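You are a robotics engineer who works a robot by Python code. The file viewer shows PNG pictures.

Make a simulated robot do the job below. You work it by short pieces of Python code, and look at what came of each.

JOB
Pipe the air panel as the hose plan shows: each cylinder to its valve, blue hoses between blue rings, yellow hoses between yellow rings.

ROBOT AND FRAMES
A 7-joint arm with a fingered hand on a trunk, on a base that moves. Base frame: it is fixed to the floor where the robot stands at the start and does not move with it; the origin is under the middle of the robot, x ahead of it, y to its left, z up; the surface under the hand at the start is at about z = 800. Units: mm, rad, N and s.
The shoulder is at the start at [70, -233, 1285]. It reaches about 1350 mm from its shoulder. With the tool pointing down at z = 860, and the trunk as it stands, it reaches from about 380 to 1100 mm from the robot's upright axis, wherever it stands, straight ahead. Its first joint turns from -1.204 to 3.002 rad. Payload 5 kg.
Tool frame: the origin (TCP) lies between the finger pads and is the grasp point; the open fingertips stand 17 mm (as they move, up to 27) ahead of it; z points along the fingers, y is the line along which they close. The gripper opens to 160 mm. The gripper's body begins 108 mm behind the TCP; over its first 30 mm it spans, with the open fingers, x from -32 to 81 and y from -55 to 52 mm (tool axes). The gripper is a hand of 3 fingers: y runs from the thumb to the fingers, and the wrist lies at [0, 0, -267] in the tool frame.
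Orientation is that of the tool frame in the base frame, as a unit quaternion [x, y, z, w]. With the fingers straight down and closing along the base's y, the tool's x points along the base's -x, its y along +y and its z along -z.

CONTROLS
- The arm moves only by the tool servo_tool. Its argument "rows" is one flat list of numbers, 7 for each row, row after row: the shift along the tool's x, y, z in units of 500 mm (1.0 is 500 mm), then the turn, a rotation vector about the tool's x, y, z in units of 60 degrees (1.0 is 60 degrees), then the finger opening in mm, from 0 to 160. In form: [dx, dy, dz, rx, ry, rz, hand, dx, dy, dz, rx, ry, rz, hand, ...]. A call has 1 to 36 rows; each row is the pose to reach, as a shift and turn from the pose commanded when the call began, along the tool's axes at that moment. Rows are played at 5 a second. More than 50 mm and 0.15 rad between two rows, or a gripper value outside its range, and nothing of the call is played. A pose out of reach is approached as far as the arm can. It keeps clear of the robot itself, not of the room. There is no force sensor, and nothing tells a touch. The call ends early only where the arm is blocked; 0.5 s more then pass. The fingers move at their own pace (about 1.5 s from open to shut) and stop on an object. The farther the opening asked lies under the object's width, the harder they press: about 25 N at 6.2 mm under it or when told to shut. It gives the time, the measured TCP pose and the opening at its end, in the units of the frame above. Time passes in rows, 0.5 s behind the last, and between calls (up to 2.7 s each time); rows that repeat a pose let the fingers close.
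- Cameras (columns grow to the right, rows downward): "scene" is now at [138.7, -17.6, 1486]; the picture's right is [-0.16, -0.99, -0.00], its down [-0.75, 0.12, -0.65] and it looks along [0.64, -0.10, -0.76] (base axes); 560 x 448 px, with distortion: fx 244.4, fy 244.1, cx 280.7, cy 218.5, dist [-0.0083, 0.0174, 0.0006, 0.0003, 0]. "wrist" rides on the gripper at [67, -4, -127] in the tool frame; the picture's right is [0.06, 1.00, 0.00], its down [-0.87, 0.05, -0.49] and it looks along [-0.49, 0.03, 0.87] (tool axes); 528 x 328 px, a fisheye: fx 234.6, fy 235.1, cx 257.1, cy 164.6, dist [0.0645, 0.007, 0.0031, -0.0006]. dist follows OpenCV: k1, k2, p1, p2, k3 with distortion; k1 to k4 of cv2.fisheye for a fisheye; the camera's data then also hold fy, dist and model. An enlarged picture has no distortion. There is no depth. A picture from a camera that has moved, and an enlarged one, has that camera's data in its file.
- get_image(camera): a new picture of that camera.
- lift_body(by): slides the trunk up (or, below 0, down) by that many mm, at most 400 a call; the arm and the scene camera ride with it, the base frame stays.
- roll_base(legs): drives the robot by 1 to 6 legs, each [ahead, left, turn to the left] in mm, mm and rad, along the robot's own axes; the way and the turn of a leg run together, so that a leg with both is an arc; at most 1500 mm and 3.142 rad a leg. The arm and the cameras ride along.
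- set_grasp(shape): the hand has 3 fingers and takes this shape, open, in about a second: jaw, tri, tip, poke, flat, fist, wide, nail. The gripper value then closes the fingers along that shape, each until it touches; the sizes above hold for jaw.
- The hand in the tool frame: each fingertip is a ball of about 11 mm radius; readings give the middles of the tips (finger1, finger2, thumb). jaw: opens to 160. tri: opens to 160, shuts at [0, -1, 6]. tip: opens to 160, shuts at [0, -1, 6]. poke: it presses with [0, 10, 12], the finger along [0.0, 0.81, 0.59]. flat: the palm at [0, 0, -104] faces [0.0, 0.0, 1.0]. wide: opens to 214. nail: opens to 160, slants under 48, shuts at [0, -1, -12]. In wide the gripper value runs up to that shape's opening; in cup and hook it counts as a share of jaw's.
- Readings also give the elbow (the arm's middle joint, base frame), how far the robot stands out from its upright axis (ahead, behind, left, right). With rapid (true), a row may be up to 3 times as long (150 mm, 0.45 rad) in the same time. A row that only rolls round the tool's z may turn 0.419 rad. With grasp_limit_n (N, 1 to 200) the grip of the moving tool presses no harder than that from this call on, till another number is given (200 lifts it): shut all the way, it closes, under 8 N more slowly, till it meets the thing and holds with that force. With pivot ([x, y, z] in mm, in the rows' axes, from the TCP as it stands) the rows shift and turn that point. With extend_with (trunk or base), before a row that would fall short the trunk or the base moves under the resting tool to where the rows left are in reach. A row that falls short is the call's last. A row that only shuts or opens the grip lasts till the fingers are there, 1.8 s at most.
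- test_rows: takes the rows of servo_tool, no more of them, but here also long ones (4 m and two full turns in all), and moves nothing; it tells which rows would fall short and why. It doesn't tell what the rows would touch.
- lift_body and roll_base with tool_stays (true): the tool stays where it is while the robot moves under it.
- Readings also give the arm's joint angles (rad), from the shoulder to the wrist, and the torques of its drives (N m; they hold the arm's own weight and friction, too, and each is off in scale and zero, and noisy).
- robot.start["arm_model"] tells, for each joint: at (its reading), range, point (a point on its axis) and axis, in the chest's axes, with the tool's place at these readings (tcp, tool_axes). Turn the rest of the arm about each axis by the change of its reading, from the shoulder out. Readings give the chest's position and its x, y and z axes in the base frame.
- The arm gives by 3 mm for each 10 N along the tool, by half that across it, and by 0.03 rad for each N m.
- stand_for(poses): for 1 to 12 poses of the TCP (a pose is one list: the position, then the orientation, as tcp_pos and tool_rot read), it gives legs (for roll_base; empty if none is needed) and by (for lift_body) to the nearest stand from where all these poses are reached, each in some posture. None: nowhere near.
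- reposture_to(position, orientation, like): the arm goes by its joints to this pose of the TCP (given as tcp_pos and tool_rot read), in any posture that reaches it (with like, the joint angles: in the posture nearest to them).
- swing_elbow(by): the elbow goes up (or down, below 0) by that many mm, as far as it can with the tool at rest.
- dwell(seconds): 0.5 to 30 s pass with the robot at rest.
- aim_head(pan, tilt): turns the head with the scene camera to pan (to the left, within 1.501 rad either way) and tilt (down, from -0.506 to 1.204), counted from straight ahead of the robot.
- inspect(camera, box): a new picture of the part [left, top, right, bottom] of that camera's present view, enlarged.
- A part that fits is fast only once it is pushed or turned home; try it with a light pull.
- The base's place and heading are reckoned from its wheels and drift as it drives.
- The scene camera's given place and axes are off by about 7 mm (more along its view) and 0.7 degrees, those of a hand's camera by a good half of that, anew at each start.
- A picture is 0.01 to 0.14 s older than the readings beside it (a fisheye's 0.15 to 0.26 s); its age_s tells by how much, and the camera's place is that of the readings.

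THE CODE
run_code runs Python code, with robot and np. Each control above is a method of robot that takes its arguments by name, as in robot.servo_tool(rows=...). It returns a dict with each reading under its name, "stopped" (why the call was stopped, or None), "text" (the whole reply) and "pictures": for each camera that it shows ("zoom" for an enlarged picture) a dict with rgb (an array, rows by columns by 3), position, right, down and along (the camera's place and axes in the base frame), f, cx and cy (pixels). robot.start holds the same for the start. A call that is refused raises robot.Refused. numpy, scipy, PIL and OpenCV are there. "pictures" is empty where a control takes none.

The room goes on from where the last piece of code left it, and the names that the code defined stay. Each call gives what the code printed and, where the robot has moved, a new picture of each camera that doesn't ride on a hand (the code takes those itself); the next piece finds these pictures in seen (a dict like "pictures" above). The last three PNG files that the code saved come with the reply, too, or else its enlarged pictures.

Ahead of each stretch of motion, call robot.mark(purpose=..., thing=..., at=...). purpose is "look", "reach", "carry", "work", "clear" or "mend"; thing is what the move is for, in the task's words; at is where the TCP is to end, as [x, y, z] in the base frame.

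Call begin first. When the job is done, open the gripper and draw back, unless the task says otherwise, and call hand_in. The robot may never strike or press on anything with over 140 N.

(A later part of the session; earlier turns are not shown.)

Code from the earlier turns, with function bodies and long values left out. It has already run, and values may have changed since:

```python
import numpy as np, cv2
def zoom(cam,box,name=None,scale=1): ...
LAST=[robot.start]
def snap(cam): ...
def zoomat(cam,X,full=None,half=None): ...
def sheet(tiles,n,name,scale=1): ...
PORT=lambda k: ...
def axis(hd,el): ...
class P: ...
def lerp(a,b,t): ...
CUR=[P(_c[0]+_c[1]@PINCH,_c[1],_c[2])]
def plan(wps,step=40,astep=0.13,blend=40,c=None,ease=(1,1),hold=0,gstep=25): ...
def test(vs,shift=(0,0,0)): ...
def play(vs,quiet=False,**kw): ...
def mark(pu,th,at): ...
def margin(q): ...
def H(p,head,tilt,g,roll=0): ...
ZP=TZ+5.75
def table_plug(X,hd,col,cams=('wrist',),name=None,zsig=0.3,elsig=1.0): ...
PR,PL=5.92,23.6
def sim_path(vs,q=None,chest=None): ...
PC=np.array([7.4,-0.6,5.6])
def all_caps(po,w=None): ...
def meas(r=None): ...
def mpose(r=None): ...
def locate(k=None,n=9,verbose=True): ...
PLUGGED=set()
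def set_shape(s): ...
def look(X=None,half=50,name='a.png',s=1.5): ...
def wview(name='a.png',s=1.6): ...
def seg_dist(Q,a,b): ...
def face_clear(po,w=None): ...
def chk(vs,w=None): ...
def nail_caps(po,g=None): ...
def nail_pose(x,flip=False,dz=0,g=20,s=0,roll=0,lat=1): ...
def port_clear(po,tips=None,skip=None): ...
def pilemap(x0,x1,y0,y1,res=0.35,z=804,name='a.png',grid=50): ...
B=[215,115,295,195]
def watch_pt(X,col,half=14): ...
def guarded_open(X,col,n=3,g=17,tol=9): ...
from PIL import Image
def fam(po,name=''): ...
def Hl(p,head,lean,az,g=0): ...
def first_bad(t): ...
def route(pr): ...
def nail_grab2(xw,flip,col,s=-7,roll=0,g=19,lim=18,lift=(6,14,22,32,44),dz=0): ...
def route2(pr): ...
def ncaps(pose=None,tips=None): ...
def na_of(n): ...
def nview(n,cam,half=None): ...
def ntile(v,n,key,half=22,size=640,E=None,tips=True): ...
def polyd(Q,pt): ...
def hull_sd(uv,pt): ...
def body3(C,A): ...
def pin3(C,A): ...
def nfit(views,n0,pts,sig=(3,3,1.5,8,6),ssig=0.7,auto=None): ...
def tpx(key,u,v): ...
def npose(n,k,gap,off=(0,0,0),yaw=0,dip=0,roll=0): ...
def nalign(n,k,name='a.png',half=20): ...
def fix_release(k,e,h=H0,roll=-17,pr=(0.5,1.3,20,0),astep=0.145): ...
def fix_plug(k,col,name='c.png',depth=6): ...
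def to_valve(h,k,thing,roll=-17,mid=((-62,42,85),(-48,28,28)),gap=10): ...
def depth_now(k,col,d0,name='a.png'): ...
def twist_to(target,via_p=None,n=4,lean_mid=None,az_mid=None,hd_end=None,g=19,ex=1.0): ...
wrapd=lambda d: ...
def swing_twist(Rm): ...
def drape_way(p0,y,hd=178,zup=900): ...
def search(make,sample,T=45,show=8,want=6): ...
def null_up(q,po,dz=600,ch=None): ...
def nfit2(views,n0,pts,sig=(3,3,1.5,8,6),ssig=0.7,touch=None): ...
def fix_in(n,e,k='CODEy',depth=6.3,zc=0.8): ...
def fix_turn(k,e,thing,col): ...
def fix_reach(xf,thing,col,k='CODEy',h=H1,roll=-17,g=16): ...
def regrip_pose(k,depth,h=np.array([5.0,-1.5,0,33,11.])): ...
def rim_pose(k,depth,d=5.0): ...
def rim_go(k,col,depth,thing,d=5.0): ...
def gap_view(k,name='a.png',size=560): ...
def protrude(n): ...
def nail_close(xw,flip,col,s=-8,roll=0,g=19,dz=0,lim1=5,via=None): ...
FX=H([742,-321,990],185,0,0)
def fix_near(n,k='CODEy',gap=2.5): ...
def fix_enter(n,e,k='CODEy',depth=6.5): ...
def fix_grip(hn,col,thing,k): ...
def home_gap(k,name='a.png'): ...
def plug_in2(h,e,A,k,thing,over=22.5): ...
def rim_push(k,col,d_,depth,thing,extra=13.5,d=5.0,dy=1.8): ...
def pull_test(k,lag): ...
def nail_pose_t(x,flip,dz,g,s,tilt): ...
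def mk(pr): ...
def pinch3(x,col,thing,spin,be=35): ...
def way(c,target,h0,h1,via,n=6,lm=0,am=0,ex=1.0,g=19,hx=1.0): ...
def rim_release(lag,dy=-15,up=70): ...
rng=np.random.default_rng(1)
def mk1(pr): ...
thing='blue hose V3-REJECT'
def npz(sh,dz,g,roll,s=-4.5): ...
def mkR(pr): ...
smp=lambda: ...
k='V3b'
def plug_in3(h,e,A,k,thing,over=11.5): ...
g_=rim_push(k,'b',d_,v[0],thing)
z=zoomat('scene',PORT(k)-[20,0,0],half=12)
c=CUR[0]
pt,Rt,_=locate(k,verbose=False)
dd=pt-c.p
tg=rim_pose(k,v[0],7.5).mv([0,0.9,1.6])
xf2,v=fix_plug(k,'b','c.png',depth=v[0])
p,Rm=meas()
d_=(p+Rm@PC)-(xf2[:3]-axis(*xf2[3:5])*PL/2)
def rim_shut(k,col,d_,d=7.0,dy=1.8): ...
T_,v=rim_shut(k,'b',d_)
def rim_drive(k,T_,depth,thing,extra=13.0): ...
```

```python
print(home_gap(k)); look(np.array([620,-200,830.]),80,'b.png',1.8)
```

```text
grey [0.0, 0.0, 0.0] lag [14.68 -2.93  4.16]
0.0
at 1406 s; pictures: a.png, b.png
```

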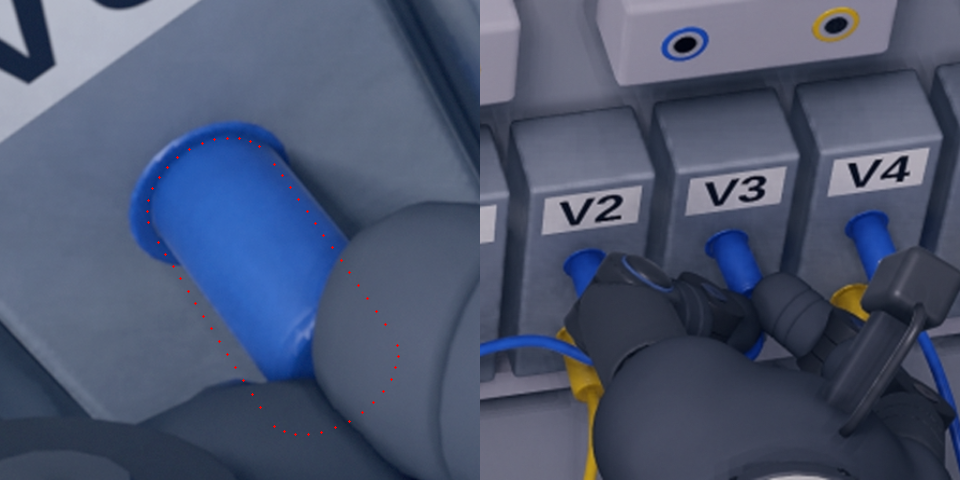

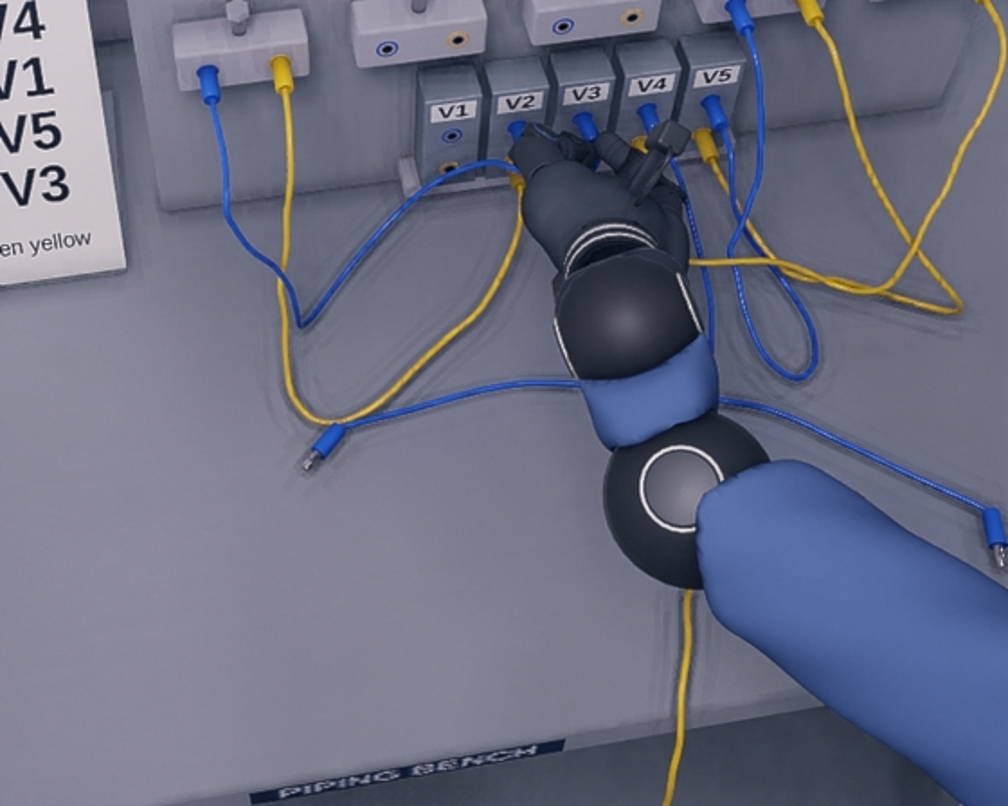

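```python
PLUGGED.add('V3b')
def rim_release(lagv,dy=-15,up=80,g=44):
    c=CUR[0].mv(-np.array(lagv,float)*[1,0.7,0.5]); return [lerp(CUR[0],c,0.5),c.mv([-1,0,0],g=6),c.mv([-7,dy*0.1,0],g=14),c.mv([-15,dy*0.4,4],g=22),c.mv([-22,dy*0.8,18],g=32),c.mv([-30,dy,44],g=g-4),c.mv([-42,dy,up-10],g=g),c.mv([-50,dy,up],g=g)]
rel=rim_release([14.7,-2.9,4.2],up=85); t=test(rel); print(t); assert t.startswith('every')
mark('clear',thing,rel[-1]); play(rel,grasp_limit_n=40)
pilemap(480,760,-260,60,res=0.33,name='a.png'); wview('b.png',1.6)
```

```text
every row is in reach
t 1408.6 n 8 pinch [ 717.93 -307.    971.42] err [-0.89 -0.32 -1.61] [0.13 0.33 0.01] w 41.4 q [-0.02  0.64 -0.63  2.09  0.75 -0.98  2.42] elb [  92. -548. 1075.]
at 1409 s; pictures: scene, a.png, b.png
```

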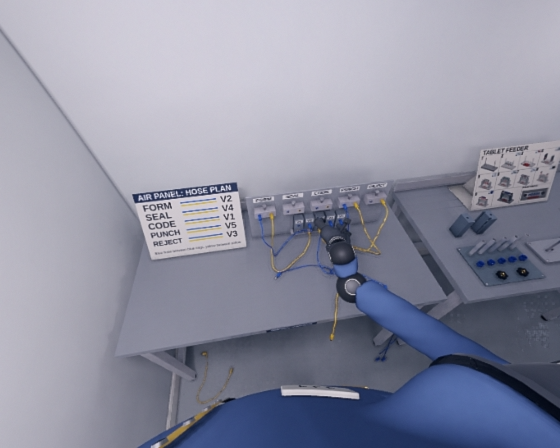

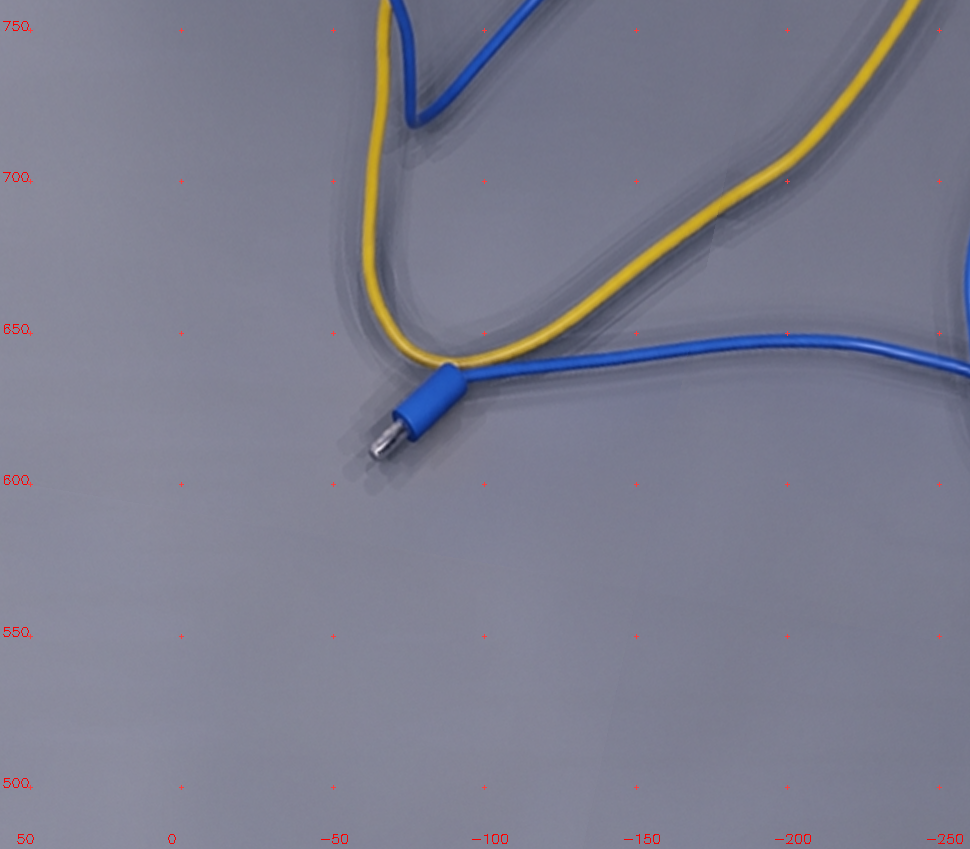

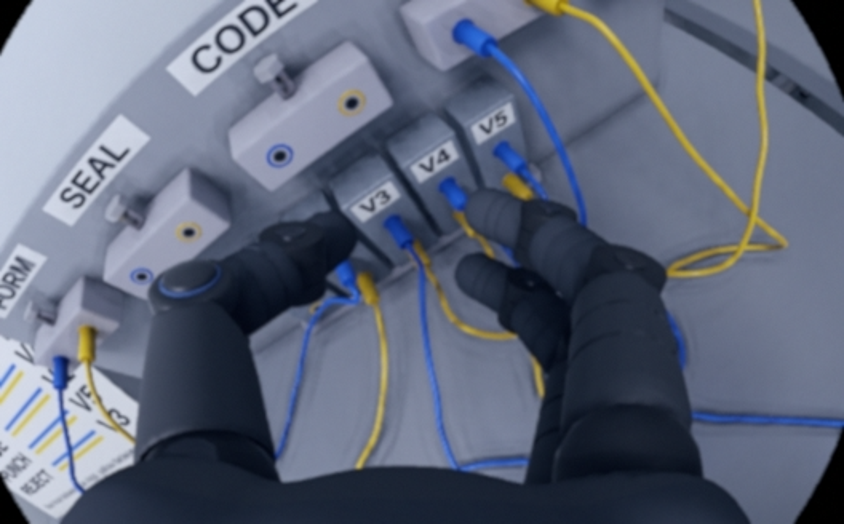

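```python
import linecache
ks=sorted([k_ for k_ in linecache.cache if k_.startswith('code')],key=lambda s:int(s[4:])); print(len(ks),ks[-5:])
look(np.array([640,-85,810.]),22,'a.png',1.6)
```

```text
461 ['code457', 'code458', 'code459', 'code460', 'code461']
at 1409 s; pictures: a.png
```

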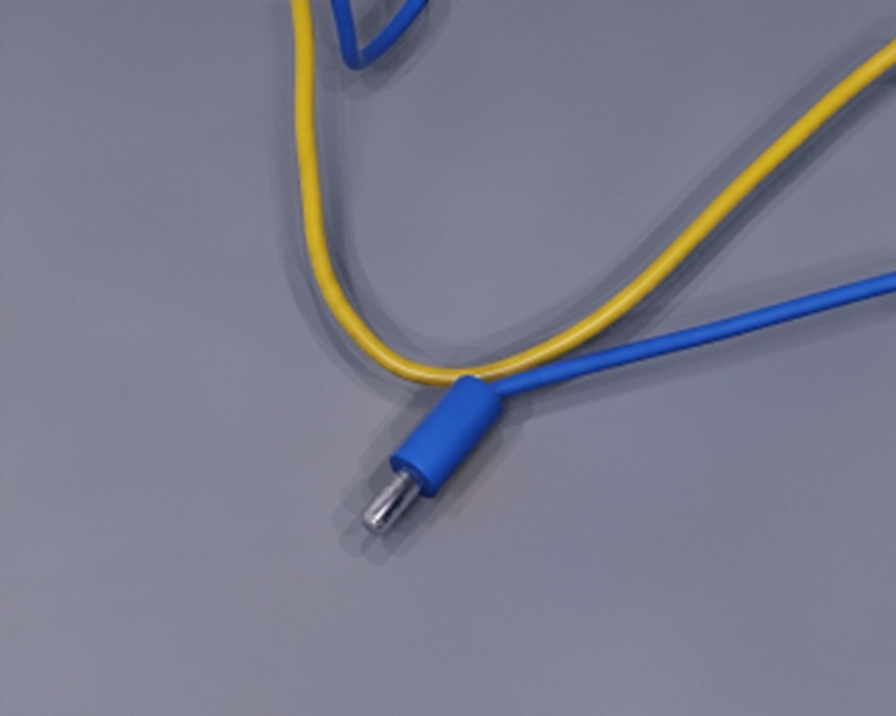

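```python
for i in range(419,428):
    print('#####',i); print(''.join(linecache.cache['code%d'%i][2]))
Image.fromarray(snap('scene')['rgb']).save('a.png')
```

```text
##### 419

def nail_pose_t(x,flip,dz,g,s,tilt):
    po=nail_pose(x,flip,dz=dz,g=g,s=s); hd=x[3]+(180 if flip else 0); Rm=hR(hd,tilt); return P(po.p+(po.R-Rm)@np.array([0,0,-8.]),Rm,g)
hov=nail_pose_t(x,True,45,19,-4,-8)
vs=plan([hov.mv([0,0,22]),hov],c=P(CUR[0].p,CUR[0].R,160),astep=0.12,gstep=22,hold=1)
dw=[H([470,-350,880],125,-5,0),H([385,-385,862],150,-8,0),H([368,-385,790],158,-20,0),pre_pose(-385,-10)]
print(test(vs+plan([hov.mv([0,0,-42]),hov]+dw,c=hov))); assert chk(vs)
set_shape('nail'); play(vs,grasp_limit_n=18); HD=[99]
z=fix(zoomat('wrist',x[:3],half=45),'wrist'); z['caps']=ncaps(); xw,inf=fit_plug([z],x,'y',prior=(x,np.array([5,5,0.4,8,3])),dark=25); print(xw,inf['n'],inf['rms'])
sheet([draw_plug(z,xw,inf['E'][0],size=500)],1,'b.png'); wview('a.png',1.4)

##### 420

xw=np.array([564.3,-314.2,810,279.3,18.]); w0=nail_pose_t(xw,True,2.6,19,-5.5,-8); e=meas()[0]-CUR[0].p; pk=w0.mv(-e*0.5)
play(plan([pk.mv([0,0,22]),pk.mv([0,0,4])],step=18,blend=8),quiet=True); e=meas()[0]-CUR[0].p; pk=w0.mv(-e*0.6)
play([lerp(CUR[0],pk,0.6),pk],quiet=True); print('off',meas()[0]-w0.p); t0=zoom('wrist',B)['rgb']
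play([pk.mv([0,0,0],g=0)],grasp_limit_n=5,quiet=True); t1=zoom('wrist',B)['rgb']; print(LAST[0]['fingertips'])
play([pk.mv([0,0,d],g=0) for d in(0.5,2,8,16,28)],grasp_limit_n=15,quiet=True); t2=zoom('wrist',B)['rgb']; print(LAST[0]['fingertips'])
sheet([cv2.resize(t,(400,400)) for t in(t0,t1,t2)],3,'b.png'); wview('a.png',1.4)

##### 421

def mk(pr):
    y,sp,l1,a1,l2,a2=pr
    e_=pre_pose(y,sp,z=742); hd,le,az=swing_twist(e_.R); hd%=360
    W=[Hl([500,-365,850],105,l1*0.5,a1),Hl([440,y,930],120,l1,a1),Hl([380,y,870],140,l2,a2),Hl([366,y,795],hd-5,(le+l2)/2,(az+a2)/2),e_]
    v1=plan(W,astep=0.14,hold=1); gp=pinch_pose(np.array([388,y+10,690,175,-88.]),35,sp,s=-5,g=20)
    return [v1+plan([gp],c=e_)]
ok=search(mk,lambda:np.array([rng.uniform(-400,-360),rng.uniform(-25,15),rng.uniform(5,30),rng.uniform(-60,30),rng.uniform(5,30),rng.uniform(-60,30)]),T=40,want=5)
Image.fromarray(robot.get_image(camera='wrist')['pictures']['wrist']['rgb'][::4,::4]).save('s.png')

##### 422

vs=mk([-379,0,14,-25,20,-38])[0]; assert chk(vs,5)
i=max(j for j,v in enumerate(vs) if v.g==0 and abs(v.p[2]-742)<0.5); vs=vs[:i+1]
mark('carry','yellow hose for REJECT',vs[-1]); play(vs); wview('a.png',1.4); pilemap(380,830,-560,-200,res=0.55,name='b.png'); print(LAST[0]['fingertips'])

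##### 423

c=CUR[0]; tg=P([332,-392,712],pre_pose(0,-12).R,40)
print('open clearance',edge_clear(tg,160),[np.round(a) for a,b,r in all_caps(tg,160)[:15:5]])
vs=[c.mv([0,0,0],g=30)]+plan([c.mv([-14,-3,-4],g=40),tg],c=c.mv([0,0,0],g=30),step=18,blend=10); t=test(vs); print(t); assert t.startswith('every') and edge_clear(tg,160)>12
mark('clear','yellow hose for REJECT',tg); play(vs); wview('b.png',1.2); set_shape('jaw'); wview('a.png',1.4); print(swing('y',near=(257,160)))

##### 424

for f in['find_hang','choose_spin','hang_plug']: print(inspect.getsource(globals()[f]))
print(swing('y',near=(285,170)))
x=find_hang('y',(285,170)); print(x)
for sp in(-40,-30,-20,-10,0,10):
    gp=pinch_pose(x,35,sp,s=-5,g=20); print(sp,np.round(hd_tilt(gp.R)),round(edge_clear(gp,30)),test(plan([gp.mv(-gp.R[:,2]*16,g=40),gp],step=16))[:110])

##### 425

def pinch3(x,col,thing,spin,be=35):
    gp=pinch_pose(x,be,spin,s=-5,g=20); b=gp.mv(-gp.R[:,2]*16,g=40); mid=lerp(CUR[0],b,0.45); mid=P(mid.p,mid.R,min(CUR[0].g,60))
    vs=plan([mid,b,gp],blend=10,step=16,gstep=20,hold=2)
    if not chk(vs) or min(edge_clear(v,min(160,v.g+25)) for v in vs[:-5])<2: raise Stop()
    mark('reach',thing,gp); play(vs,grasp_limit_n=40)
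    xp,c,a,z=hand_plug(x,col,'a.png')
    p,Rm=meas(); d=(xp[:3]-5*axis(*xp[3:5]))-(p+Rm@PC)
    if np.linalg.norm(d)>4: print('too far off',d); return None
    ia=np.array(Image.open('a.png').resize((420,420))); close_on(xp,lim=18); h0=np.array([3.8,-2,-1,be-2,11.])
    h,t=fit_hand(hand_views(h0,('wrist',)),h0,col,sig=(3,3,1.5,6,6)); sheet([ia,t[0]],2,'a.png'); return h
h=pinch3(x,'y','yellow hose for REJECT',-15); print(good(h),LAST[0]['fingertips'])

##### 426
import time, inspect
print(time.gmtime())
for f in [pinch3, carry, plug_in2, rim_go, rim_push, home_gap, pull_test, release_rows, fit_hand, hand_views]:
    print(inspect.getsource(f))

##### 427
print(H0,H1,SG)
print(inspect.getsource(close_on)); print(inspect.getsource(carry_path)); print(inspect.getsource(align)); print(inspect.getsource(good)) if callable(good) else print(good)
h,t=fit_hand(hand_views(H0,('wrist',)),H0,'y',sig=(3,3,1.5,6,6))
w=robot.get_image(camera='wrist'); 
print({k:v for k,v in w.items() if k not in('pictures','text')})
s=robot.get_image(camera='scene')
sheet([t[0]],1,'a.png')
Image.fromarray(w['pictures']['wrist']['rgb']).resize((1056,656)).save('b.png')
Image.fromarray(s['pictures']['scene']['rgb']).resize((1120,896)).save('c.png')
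at 1409 s; pictures: a.png
```

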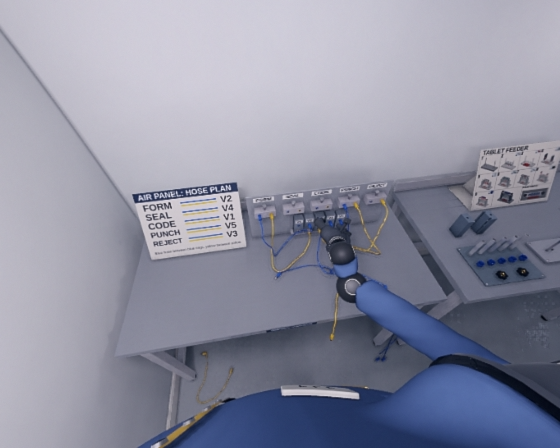

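```python
xB=np.array([624,-82,ZP,133,0.]); hov=nail_pose(xB,True,dz=45,g=19,s=5)
k='REJECTb'; FX2=H([742,PORT(k)[1],990],185,0,0)
nn=np.array([-6.8,-1,-5.4,4,3])
def nclear(po,g):
    out={}
    for kk in PLUGGED:
        Q=PORT(kk)+np.c_[-np.linspace(3,19,7),np.zeros((7,2))]
        d=min((seg_dist(Q,a,b)-r-PR).min() for a,b,r in nail_caps(po,g))
        if d<20: out[kk]=round(float(d),1)
    return out
for roll in(-8,0,8):
    pp=npose(nn,k,-7,roll=roll); print(roll,nclear(pp,4),nclear(pp,24),swing_twist(pp.R))
v0=plan([Hl([665,-200,960],-45,30,10,30),hov.mv([0,0,30]),hov],c=P(CUR[0].p,CUR[0].R,160),astep=0.13,gstep=30,hold=1); print(len(v0),test(v0+[hov.mv([0,0,-45]),hov.mv([-30,0,-45])]))
pk=nail_pose(np.array([592,-87,ZP,118,0.]),True,dz=0,g=0,s=-7.5)
def mk2(pr):
    x1,z1,x2,z2,l1,l2,a1,a2,l3=pr
    W=[pk.mv([0,0,40]),Hl([x1,-170,z1],0,l1,a1),Hl([x2,-330,z2],80,l2,(a1+a2)/2),Hl([(x2+742)/2,-470,z2],150,l3,a2),FX2]
    return [v0[::3]+[pk]+plan(W,c=pk,astep=0.145,step=44,blend=60)[::2]+[FX2,npose(nn,k,-7,roll=5)]]
ok=search(mk2,lambda:[rng.uniform(540,620),rng.uniform(900,980),rng.uniform(560,660),rng.uniform(1000,1060),rng.uniform(0,20),rng.uniform(0,35),rng.uniform(-40,80),rng.uniform(-40,80),rng.uniform(0,30)],T=50,want=5)
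Image.fromarray(snap('wrist')['rgb']).save('a.png')
```

```text
-8 {'PUNCHy': 14.1, 'REJECTy': 7.5} {'PUNCHy': 5.4, 'REJECTy': 4.7} (np.float64(-175.79017185845714), np.float64(8.5405753112126), np.float64(-69.36536048680378))
0 {'PUNCHy': 19.6, 'REJECTy': 1.8} {'PUNCHy': 11.0, 'REJECTy': -1.3} (np.float64(-176.0), np.float64(2.9999999999999227), np.float64(0.0))
8 {'REJECTy': -3.8} {'PUNCHy': 17.4, 'REJECTy': -7.7} (np.float64(-176.20982814154286), np.float64(8.5405753112126), np.float64(69.36536048680378))
13 every row is in reach
(23, (23, 'joint 6 at its end (1 '), [25], array([ 543.72,  905.47,  567.99, 1016.31,   11.53,   28.19,   -7.94,   -6.02,   24.73]))
(23, (23, 'joint 6 at its end (1 '), [25], array([ 590.54,  965.58,  653.29, 1009.73,   16.44,   27.15,  -10.75,   -4.65,   28.71]))
(22, (22, 'joint 6 at its end (1 '), [25], array([ 574.59,  970.95,  643.57, 1056.  ,    8.92,   25.55,   11.68,   -6.55,   19.56]))
(21, (21, 'joint 6 at its end (1 '), [25], array([ 611.02,  958.67,  600.79, 1029.09,    9.43,   30.51,  -23.44,   10.91,   16.05]))
(20, (20, 'joint 6 at its end (1 '), [25], array([ 599.68,  910.15,  640.63, 1049.88,    3.56,   21.94,  -16.39,  -10.78,   14.82]))
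(20, (20, 'joint 6 at its end (1 '), [25], array([ 561.7 ,  950.13,  640.29, 1053.29,   18.12,   31.64,  -28.28,    5.17,   13.69]))
(20, (20, 'joint 6 at its end (1 '), [25], array([ 587.19,  940.18,  563.76, 1006.15,   10.48,   29.96,   11.92,  -39.55,    6.37]))
(19, (19, 'the arm would meet the'), [25], array([ 600.8 ,  912.67,  579.96, 1017.13,   12.19,   29.27,  -13.73,   31.94,   15.9 ]))
63 tried
at 1409 s; pictures: scene, a.png
```

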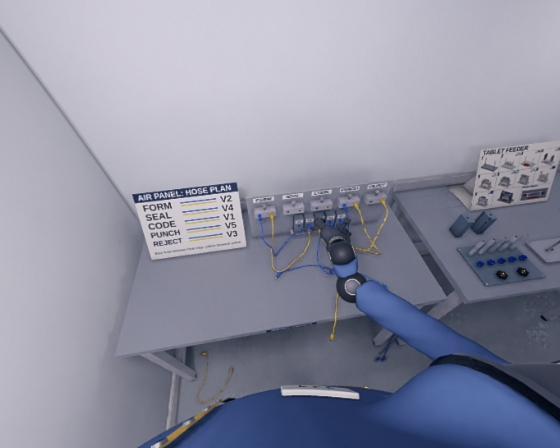

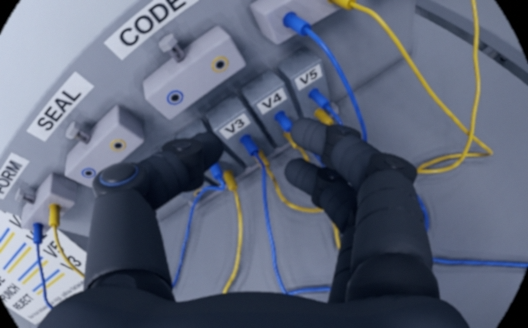

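```python
qF=np.array([1.61,0.79,-2.05,1.75,-1.12,-0.05,0.85])
pp=npose(nn,k,-7,roll=-6)
sp=sim_path(plan([FX2,pp],c=FX),q=qF); print('FX2',sp[-1][0],sp[-1][1][3], margin(sp[-1][0]))
W=[Hl([690,-330,1030],130,15,30),Hl([600,-200,950],30,5,30),pk.mv([0,0,40]),pk]
sp=sim_path(plan(W,c=FX),q=qF); print('pick',sp[-1][0],sp[-1][1][3], min(np.min(margin(s[0])) for s in sp))
fam_=null_up(LAST[0]['joint angles'],CUR[0]); print([(np.round(q,1),np.round(e)) for q,e in fam_[::8]])
def mk3(pr):
    x1,z1,x2,z2,l1,l2,a1,a2,l3,l0,a0,h0=pr
    v0=plan([Hl([680,-250,985],h0,l0,a0),Hl([640,-140,935],-40,l0*0.4,a0),hov.mv([0,0,25]),hov],c=P(CUR[0].p,CUR[0].R,160),astep=0.13,gstep=30)
    W=[pk.mv([0,0,40]),Hl([x1,-170,z1],0,l1,a1),Hl([x2,-330,z2],80,l2,(a1+a2)/2),Hl([(x2+742)/2,-470,z2],150,l3,a2),FX2]
    return [v0[::2]+[pk]+plan(W,c=pk,astep=0.145,step=44,blend=60)[::2]+[FX2,pp]]
ok=search(mk3,lambda:[rng.uniform(560,640),rng.uniform(920,1000),rng.uniform(600,690),rng.uniform(1020,1080),rng.uniform(0,40),rng.uniform(20,55),rng.uniform(-40,80),rng.uniform(-30,60),rng.uniform(15,50),rng.uniform(25,60),rng.uniform(-10,90),rng.uniform(-45,10)],T=60,want=5)
Image.fromarray(snap('wrist')['rgb']).save('a.png')
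```

```text
FX2 [ 1.63  0.92 -2.12  1.55 -1.09 -0.07  0.56] [ 434.65 -662.07 1541.04] 0.3752970805093334
pick [ 0.58  0.45 -0.96  1.68 -1.72 -0.84  5.24] [ 372.36 -449.11 1116.97] -2.299062225254512
[(array([-0. ,  0.6, -0.6,  2.1,  0.8, -1. ,  2.4]), array([  92., -550., 1073.])), (array([ 0.2,  0.8, -1. ,  2.1,  0.9, -1. ,  2.6]), array([ 167., -622., 1142.])), (array([ 0.4,  0.9, -1.3,  2.1,  0.9, -1.1,  2.8]), array([ 237., -657., 1207.])), (array([ 0.7,  0.9, -1.7,  2.1,  1. , -1.2,  2.9]), array([ 301., -669., 1266.]))]
(27, (27, 'joint 6 at its end (1 '), [30], array([ 604.55,  981.49,  625.8 , 1048.37,   23.05,   32.72,  -13.17,  -19.7 ,   34.79,   57.81,   -8.12,    2.61]))
(25, (25, 'joint 6 at its end (1 '), [27], array([ 620.68,  976.46,  679.65, 1065.37,   36.88,   34.52,  -35.9 ,  -13.71,   25.07,   26.46,    0.82,  -16.47]))
(23, (23, 'the arm would meet the'), [31], array([ 636.76,  984.29,  641.62, 1035.86,   38.64,   33.89,  -14.72,    8.22,   40.17,   51.97,    0.9 ,    7.03]))
(21, (21, 'the arm would meet the'), [29], array([ 563.73,  996.07,  618.73, 1048.69,   36.84,   28.87,  -12.71,   58.71,   46.66,   43.63,   -3.9 ,  -11.74]))
(18, (18, 'the arm would meet the'), [29], array([ 575.49,  993.07,  687.47, 1062.7 ,   34.88,   29.51,   39.8 ,   53.35,   16.57,   53.73,   13.69,   -0.94]))
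(17, (17, 'the arm would meet the'), [31], array([ 626.26,  972.83,  636.72, 1067.32,   24.21,   27.33,   55.12,   11.91,   46.04,   48.28,    5.11,   -3.38]))
(15, (15, 'the arm would meet the'), [30], array([ 613.97,  925.  ,  675.37, 1078.31,   33.51,   20.34,   16.77,   23.03,   46.08,   42.6 ,   -2.27,    6.34]))
(12, (12, 'joint 6 at its end (1 '), [28], array([ 597.05,  958.46,  629.23, 1067.19,    2.19,   27.91,   59.01,   25.47,   32.91,   37.93,    3.01,  -19.88]))
42 tried
at 1409 s; pictures: scene, a.png
```

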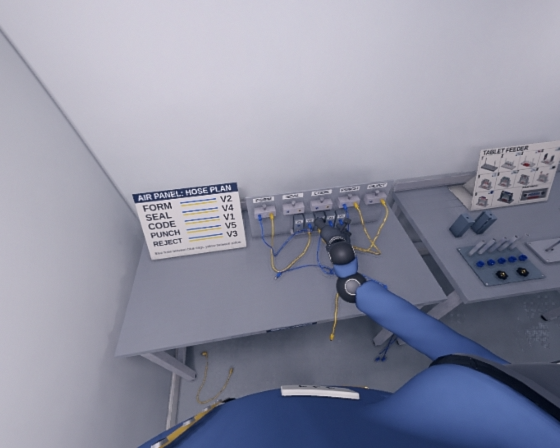

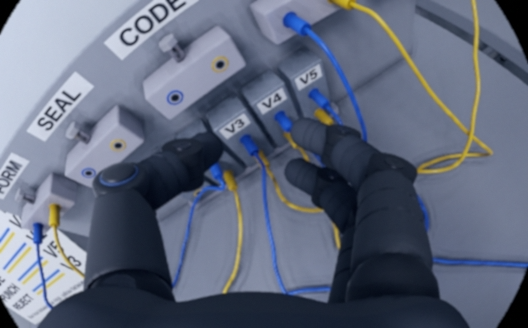

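```python
v0=plan([Hl([665,-200,960],-45,30,10,30),hov.mv([0,0,30]),hov],c=P(CUR[0].p,CUR[0].R,160),astep=0.13,gstep=30,hold=1)
def wp4(pr):
    l1,a1,h2,l2,a2,yB,l3,a3,yC,l4,a4,yD,xB_=pr
    return [pk.mv([0,0,40]),Hl([600,-200,960],10,l1,a1),Hl([xB_,yB,1070],h2,l2,a2),Hl([680,yC,1055],150,l3,a3),Hl([715,yD,1035],175,l4,a4),FX2]
def mk4(pr): return [v0[::3]+[pk]+plan(wp4(pr),c=pk,astep=0.145,step=44,blend=60)[::2]+[FX2,pp]]
U=rng.uniform
ok=search(mk4,lambda:[U(15,40),U(-45,0),U(70,120),U(42,58),U(-35,-5),U(-450,-380),U(40,58),U(0,35),U(-490,-400),U(18,36),U(35,75),U(-510,-440),U(620,680)],T=70,want=6)
Image.fromarray(snap('wrist')['rgb']).save('a.png')
```

```text
(99, (99, ''), [26], array([  17.09,  -16.02,   98.18,   53.83,   -6.68, -433.44,   48.69,   26.3 , -471.79,   19.66,   40.52, -444.78,  667.37]))
(99, (99, ''), [26], array([  34.53,  -44.21,   78.1 ,   43.63,  -24.41, -425.06,   53.49,   25.53, -410.58,   30.29,   58.82, -440.4 ,  658.52]))
(99, (99, ''), [27], array([  33.61,  -21.02,  118.74,   55.66,  -30.5 , -442.78,   55.36,   21.27, -402.14,   25.85,   42.17, -507.41,  666.12]))
(99, (99, ''), [27], array([  20.01,  -44.28,  101.89,   47.15,  -28.16, -436.03,   48.5 ,   11.98, -405.38,   28.19,   71.01, -445.28,  674.01]))
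(99, (99, ''), [27], array([  31.67,   -6.57,   73.67,   50.3 ,  -34.2 , -439.4 ,   40.51,   30.32, -460.32,   27.38,   66.49, -461.78,  675.58]))
(99, (99, ''), [27], array([  24.74,  -31.29,   71.79,   57.11,  -12.42, -423.6 ,   55.75,   26.7 , -448.13,   35.2 ,   70.7 , -478.78,  645.62]))
(19, (19, 'the arm would meet the'), [26], array([  27.25,  -13.39,  113.39,   43.72,  -20.9 , -443.84,   50.03,   10.97, -414.36,   26.43,   41.52, -448.86,  645.55]))
(18, (18, 'the arm would meet the'), [26], array([  15.49,  -32.91,   89.15,   42.42,  -30.8 , -429.24,   46.08,   15.32, -463.21,   23.77,   53.48, -485.36,  664.99]))
9 tried
at 1409 s; pictures: scene, a.png
```

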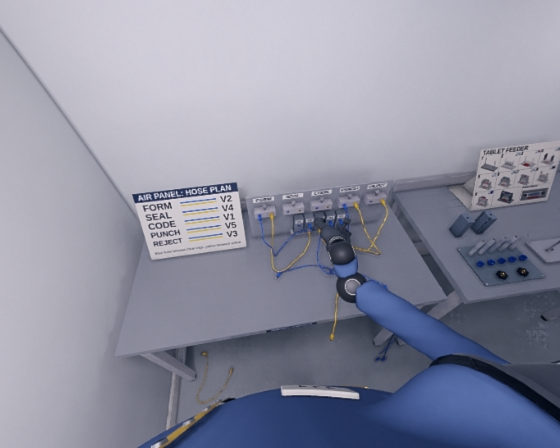

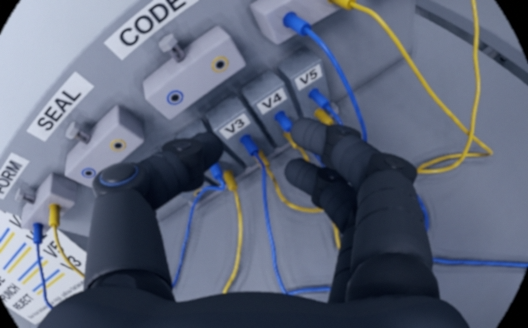

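```python
PR4=ok[3]
print([np.round(a) for a,b,r in all_caps(CUR[0],160)[:15:5]], face_clear(CUR[0],160)); assert chk(v0)
mark('reach',thing,hov.mv([0,0,-45])); set_shape('nail'); play(v0,grasp_limit_n=18)
wview('a.png',1.6); xw=table_plug(xB[:3],133,'b',name='b.png')
```

```text
[array([ 689., -388.,  943.]), array([ 679., -371.,  920.]), array([ 764., -235., 1009.])] 30.175442281392996
n 13 face 36 edge 26 wrist 188 q [ 0.04 -0.14 -0.1   1.83 -0.4  -1.91  2.88] every row is in reach
t 1413.9 n 13 pinch [619.8  -76.72 843.91] err [-0.06  2.3  -1.99] [-0.1  -0.01  0.26] w 18.9 q [ 0.04 -0.03 -0.26  1.85 -0.04 -1.9   2.7 ] elb [ 132. -208.  982.] 
plug [627.49 -81.44 806.32 133.33  -2.65] [46] 1.13
at 1414 s; pictures: scene, a.png, b.png
```

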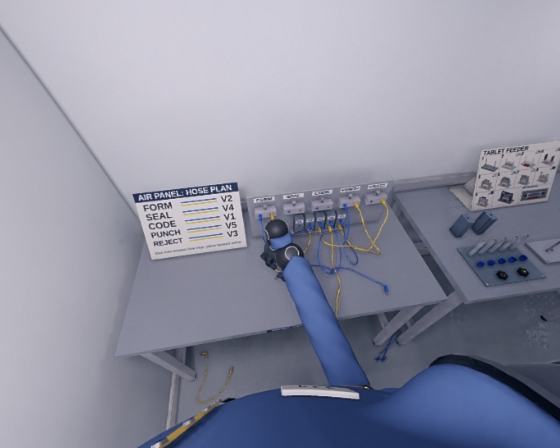

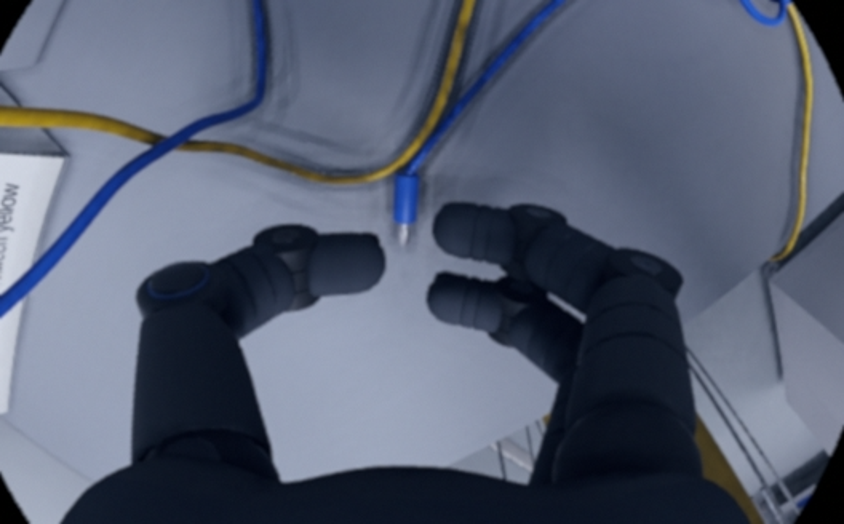

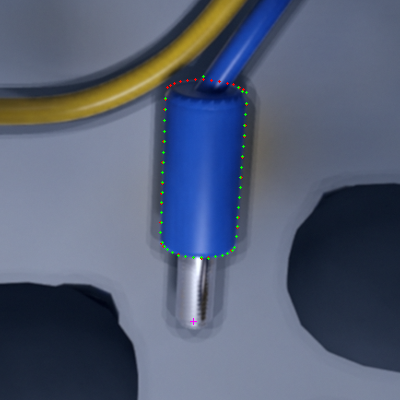

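```python
xw[:3]+=axis(xw[3],0)*0.4; xw[3]=132
e0=meas()[0]-CUR[0].p; w0=nail_pose(xw,True,g=19,s=4.5,dz=0.5); pk=w0.mv(-e0*0.6)
vs=plan([pk.mv([0,0,20]),pk.mv([0,0,3]),pk],step=16,blend=8); t=test(vs+[pk.mv([-28,0,0])]); assert t.startswith('every'),t
play(vs,quiet=True); print('off',meas()[0]-w0.p); t0=zoom('wrist',B)['rgb']
play([pk.mv([0,0,0],g=0)],grasp_limit_n=5,quiet=True); t1=zoom('wrist',B)['rgb']; print(LAST[0]['fingertips'])
play([pk.mv([-x,0,z],g=0) for x,z in((2,1),(9,1.5),(18,1.5),(25,1),(28,0.3),(28,0))],quiet=True); t2=zoom('wrist',B)['rgb']; print(LAST[0]['fingertips'])
sheet([cv2.resize(t,(400,400)) for t in(t0,t1,t2)],3,'b.png'); wview('a.png',1.6)
```

```text
off [-0.91 -0.92 -0.07]
[[15.0, 11.9, -11.6], [-16.0, 10.8, -12.5], [0.5, -15.2, -12.9]]
[[15.0, 11.9, -11.6], [-16.0, 10.8, -12.5], [0.5, -15.2, -12.9]]
at 1418 s; pictures: scene, b.png, a.png
```

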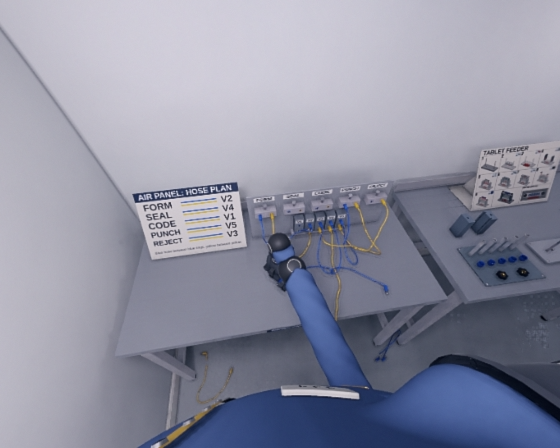

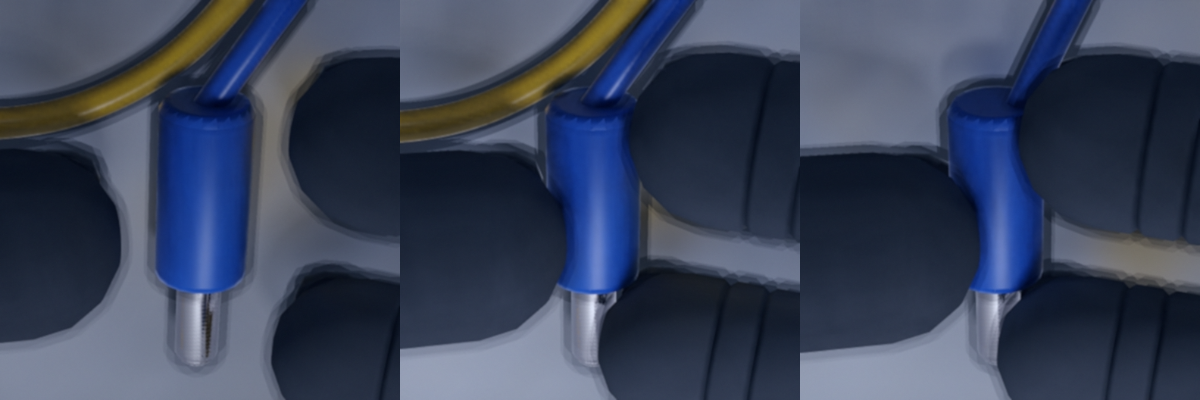

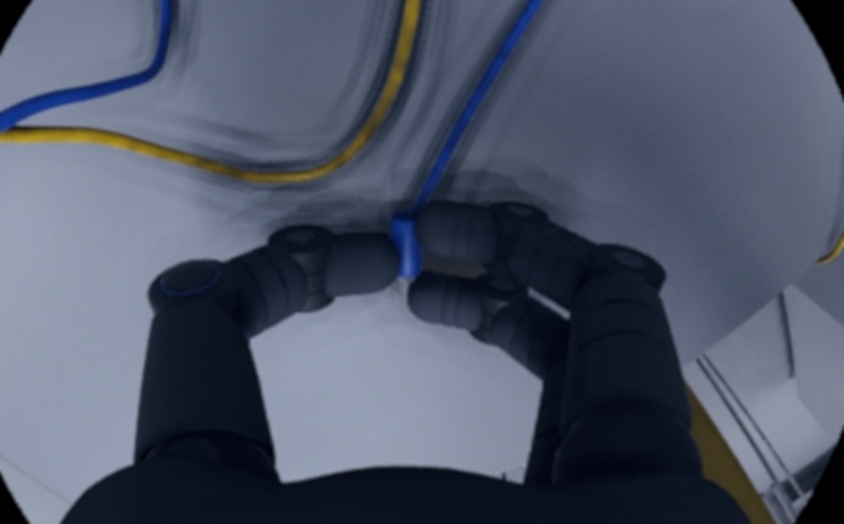

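```python
c=CUR[0]; pk=c.mv(c.R@np.array([10.0,0,0]),g=19)
play([c.mv([0,0,0],g=17),lerp(c,pk,0.5).mv([0,0,0.5],g=19),pk,pk],grasp_limit_n=12,quiet=True); t0=zoom('wrist',B)['rgb']
p,Rm=meas(); x2=table_plug(p+Rm@np.array([-7.5,-1,-6.3]),132,'b'); rel_=Rm.T@(x2[:3]-p); print(rel_,p)
sheet([cv2.resize(t0,(400,400))],1,'b.png')
```

```text
plug [599.1  -82.17 806.65 135.64  -1.82] [53] 1.63
[-5.23 -1.4  -5.79] [601.52 -86.98 800.83]
at 1420 s; pictures: scene, b.png
```

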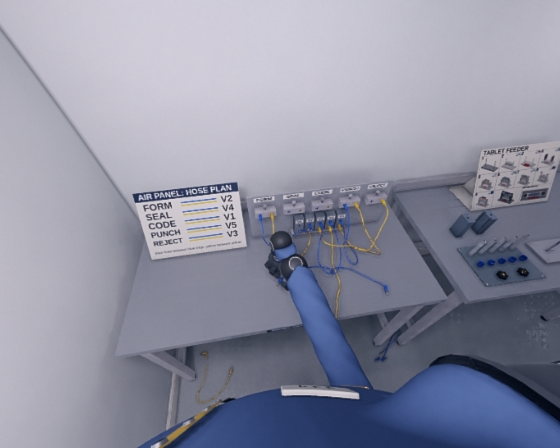

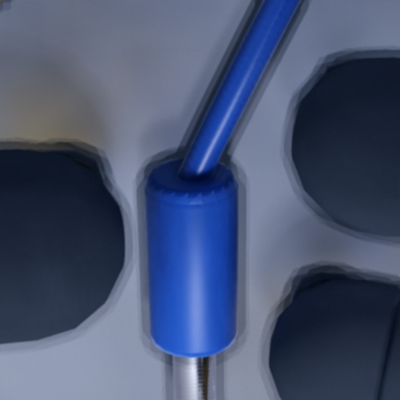

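```python
pk=CUR[0].mv(CUR[0].R@np.array([1.4,0,0])+[0,0,0.5])
play([pk.mv([0,0,0],g=19),pk.mv([0,0,0],g=0)],grasp_limit_n=5,quiet=True); t1=zoom('wrist',B)['rgb']; print('closed',LAST[0]['fingertips'])
play([pk.mv([0,0,0.3],g=0),pk.mv([0,0,0.6],g=0)],grasp_limit_n=12,quiet=True); t2=zoom('wrist',B)['rgb']; print('firm',LAST[0]['fingertips'])
sheet([cv2.resize(t,(400,400)) for t in(t1,t2)],2,'b.png')
pk=CUR[0]; vs=[pk.mv([0,0,3],g=0)]+plan(wp4(PR4),c=pk.mv([0,0,3],g=0),astep=0.145,step=44,blend=60,hold=1); print(len(vs),test(vs[:36]),test(vs+[pp]))
```

```text
closed [[15.5, 4.4, -10.9], [-15.3, 14.4, -11.7], [0.1, -16.6, -12.9]]
firm [[15.4, 6.5, -12.7], [-14.8, 12.0, -12.4], [0.4, -13.4, -13.3]]
37 every row is in reach every row is in reach
at 1422 s; pictures: scene, b.png
```

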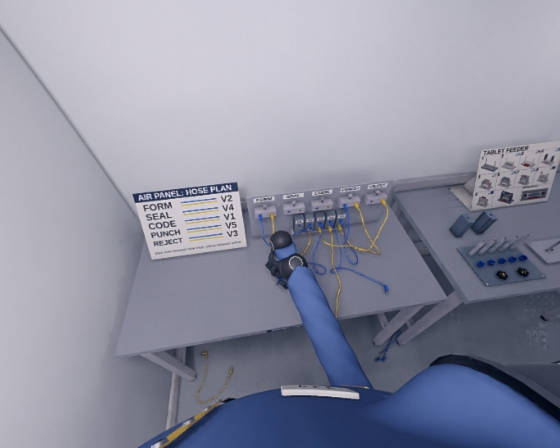

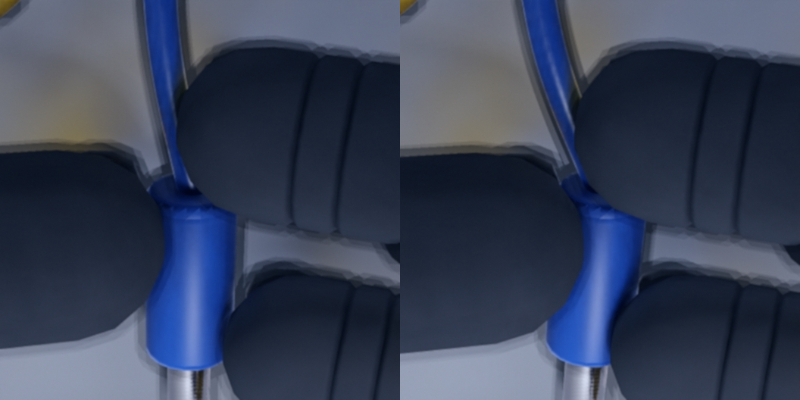

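```python
look(np.array([660,-280,830.]),50,'a.png',2); wview('b.png',1.8)
```

```text
at 1422 s; pictures: a.png, b.png
```

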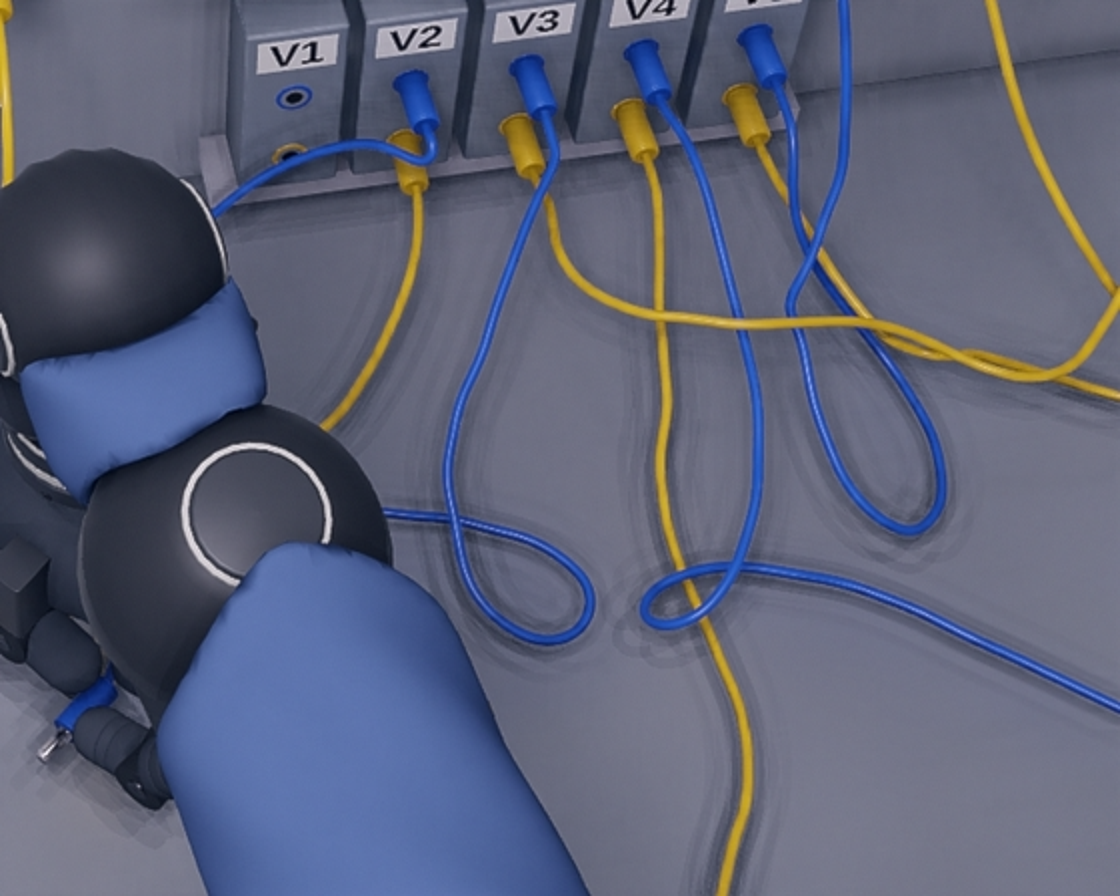

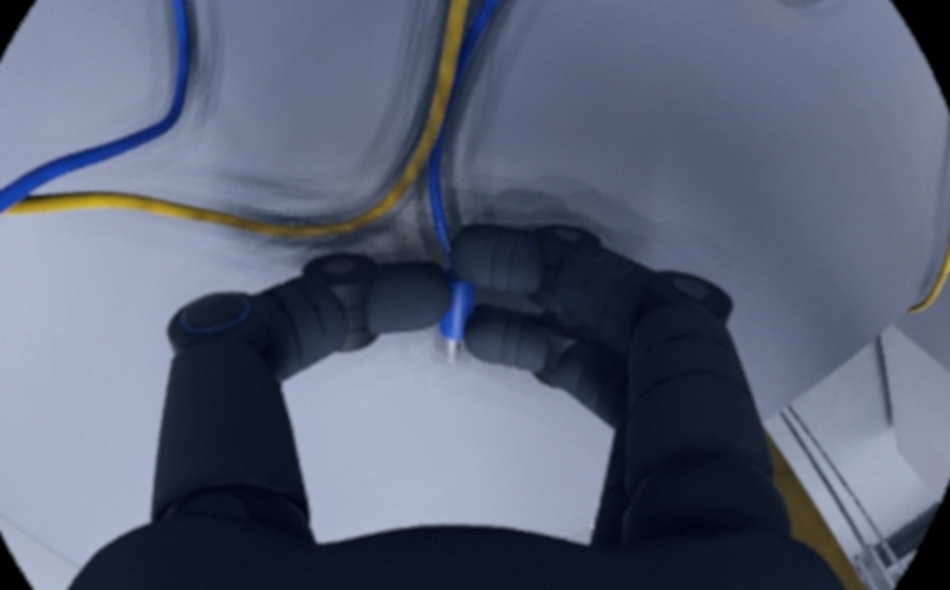

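```python
W=wp4(PR4); W[0]=pk.mv([-28,-8,32]); W[1]=P([575,-195,955],W[1].R,0)
vs=plan(W,c=pk,astep=0.148,step=46,blend=60,hold=0); t=test(vs); t2=test(vs+[pp]); print(len(vs),t,t2,min(face_clear(v,10) for v in vs)); assert t.startswith('every') and t2.startswith('every')
mark('carry',thing,pp); play(vs,grasp_limit_n=19); print(LAST[0]['fingertips'])
n0=np.array([-7.2,-0.9,-5.4,4,3]); vw=nview(n0,'wrist'); vsn=nview(n0,'scene')
sheet([ntile(vw,n0,'w'),ntile(vsn,n0,'s')],2,'a.png'); look(np.array([680,-400,880.]),70,'b.png',1.8)
```

```text
35 every row is in reach every row is in reach 12.752212076330238
t 1430.4 n 35 pinch [ 741.54 -513.51  988.76] err [-0.46  0.37 -1.24] [0.17 0.33 0.11] w 0.0 q [ 1.09  1.03 -1.25  1.56 -1.48 -0.24  0.39] elb [ 361. -697. 1403.] 
[[15.3, 4.4, -12.2], [-15.0, 11.9, -11.1], [0.8, -12.5, -13.2]]
at 1430 s; pictures: scene, a.png, b.png
```

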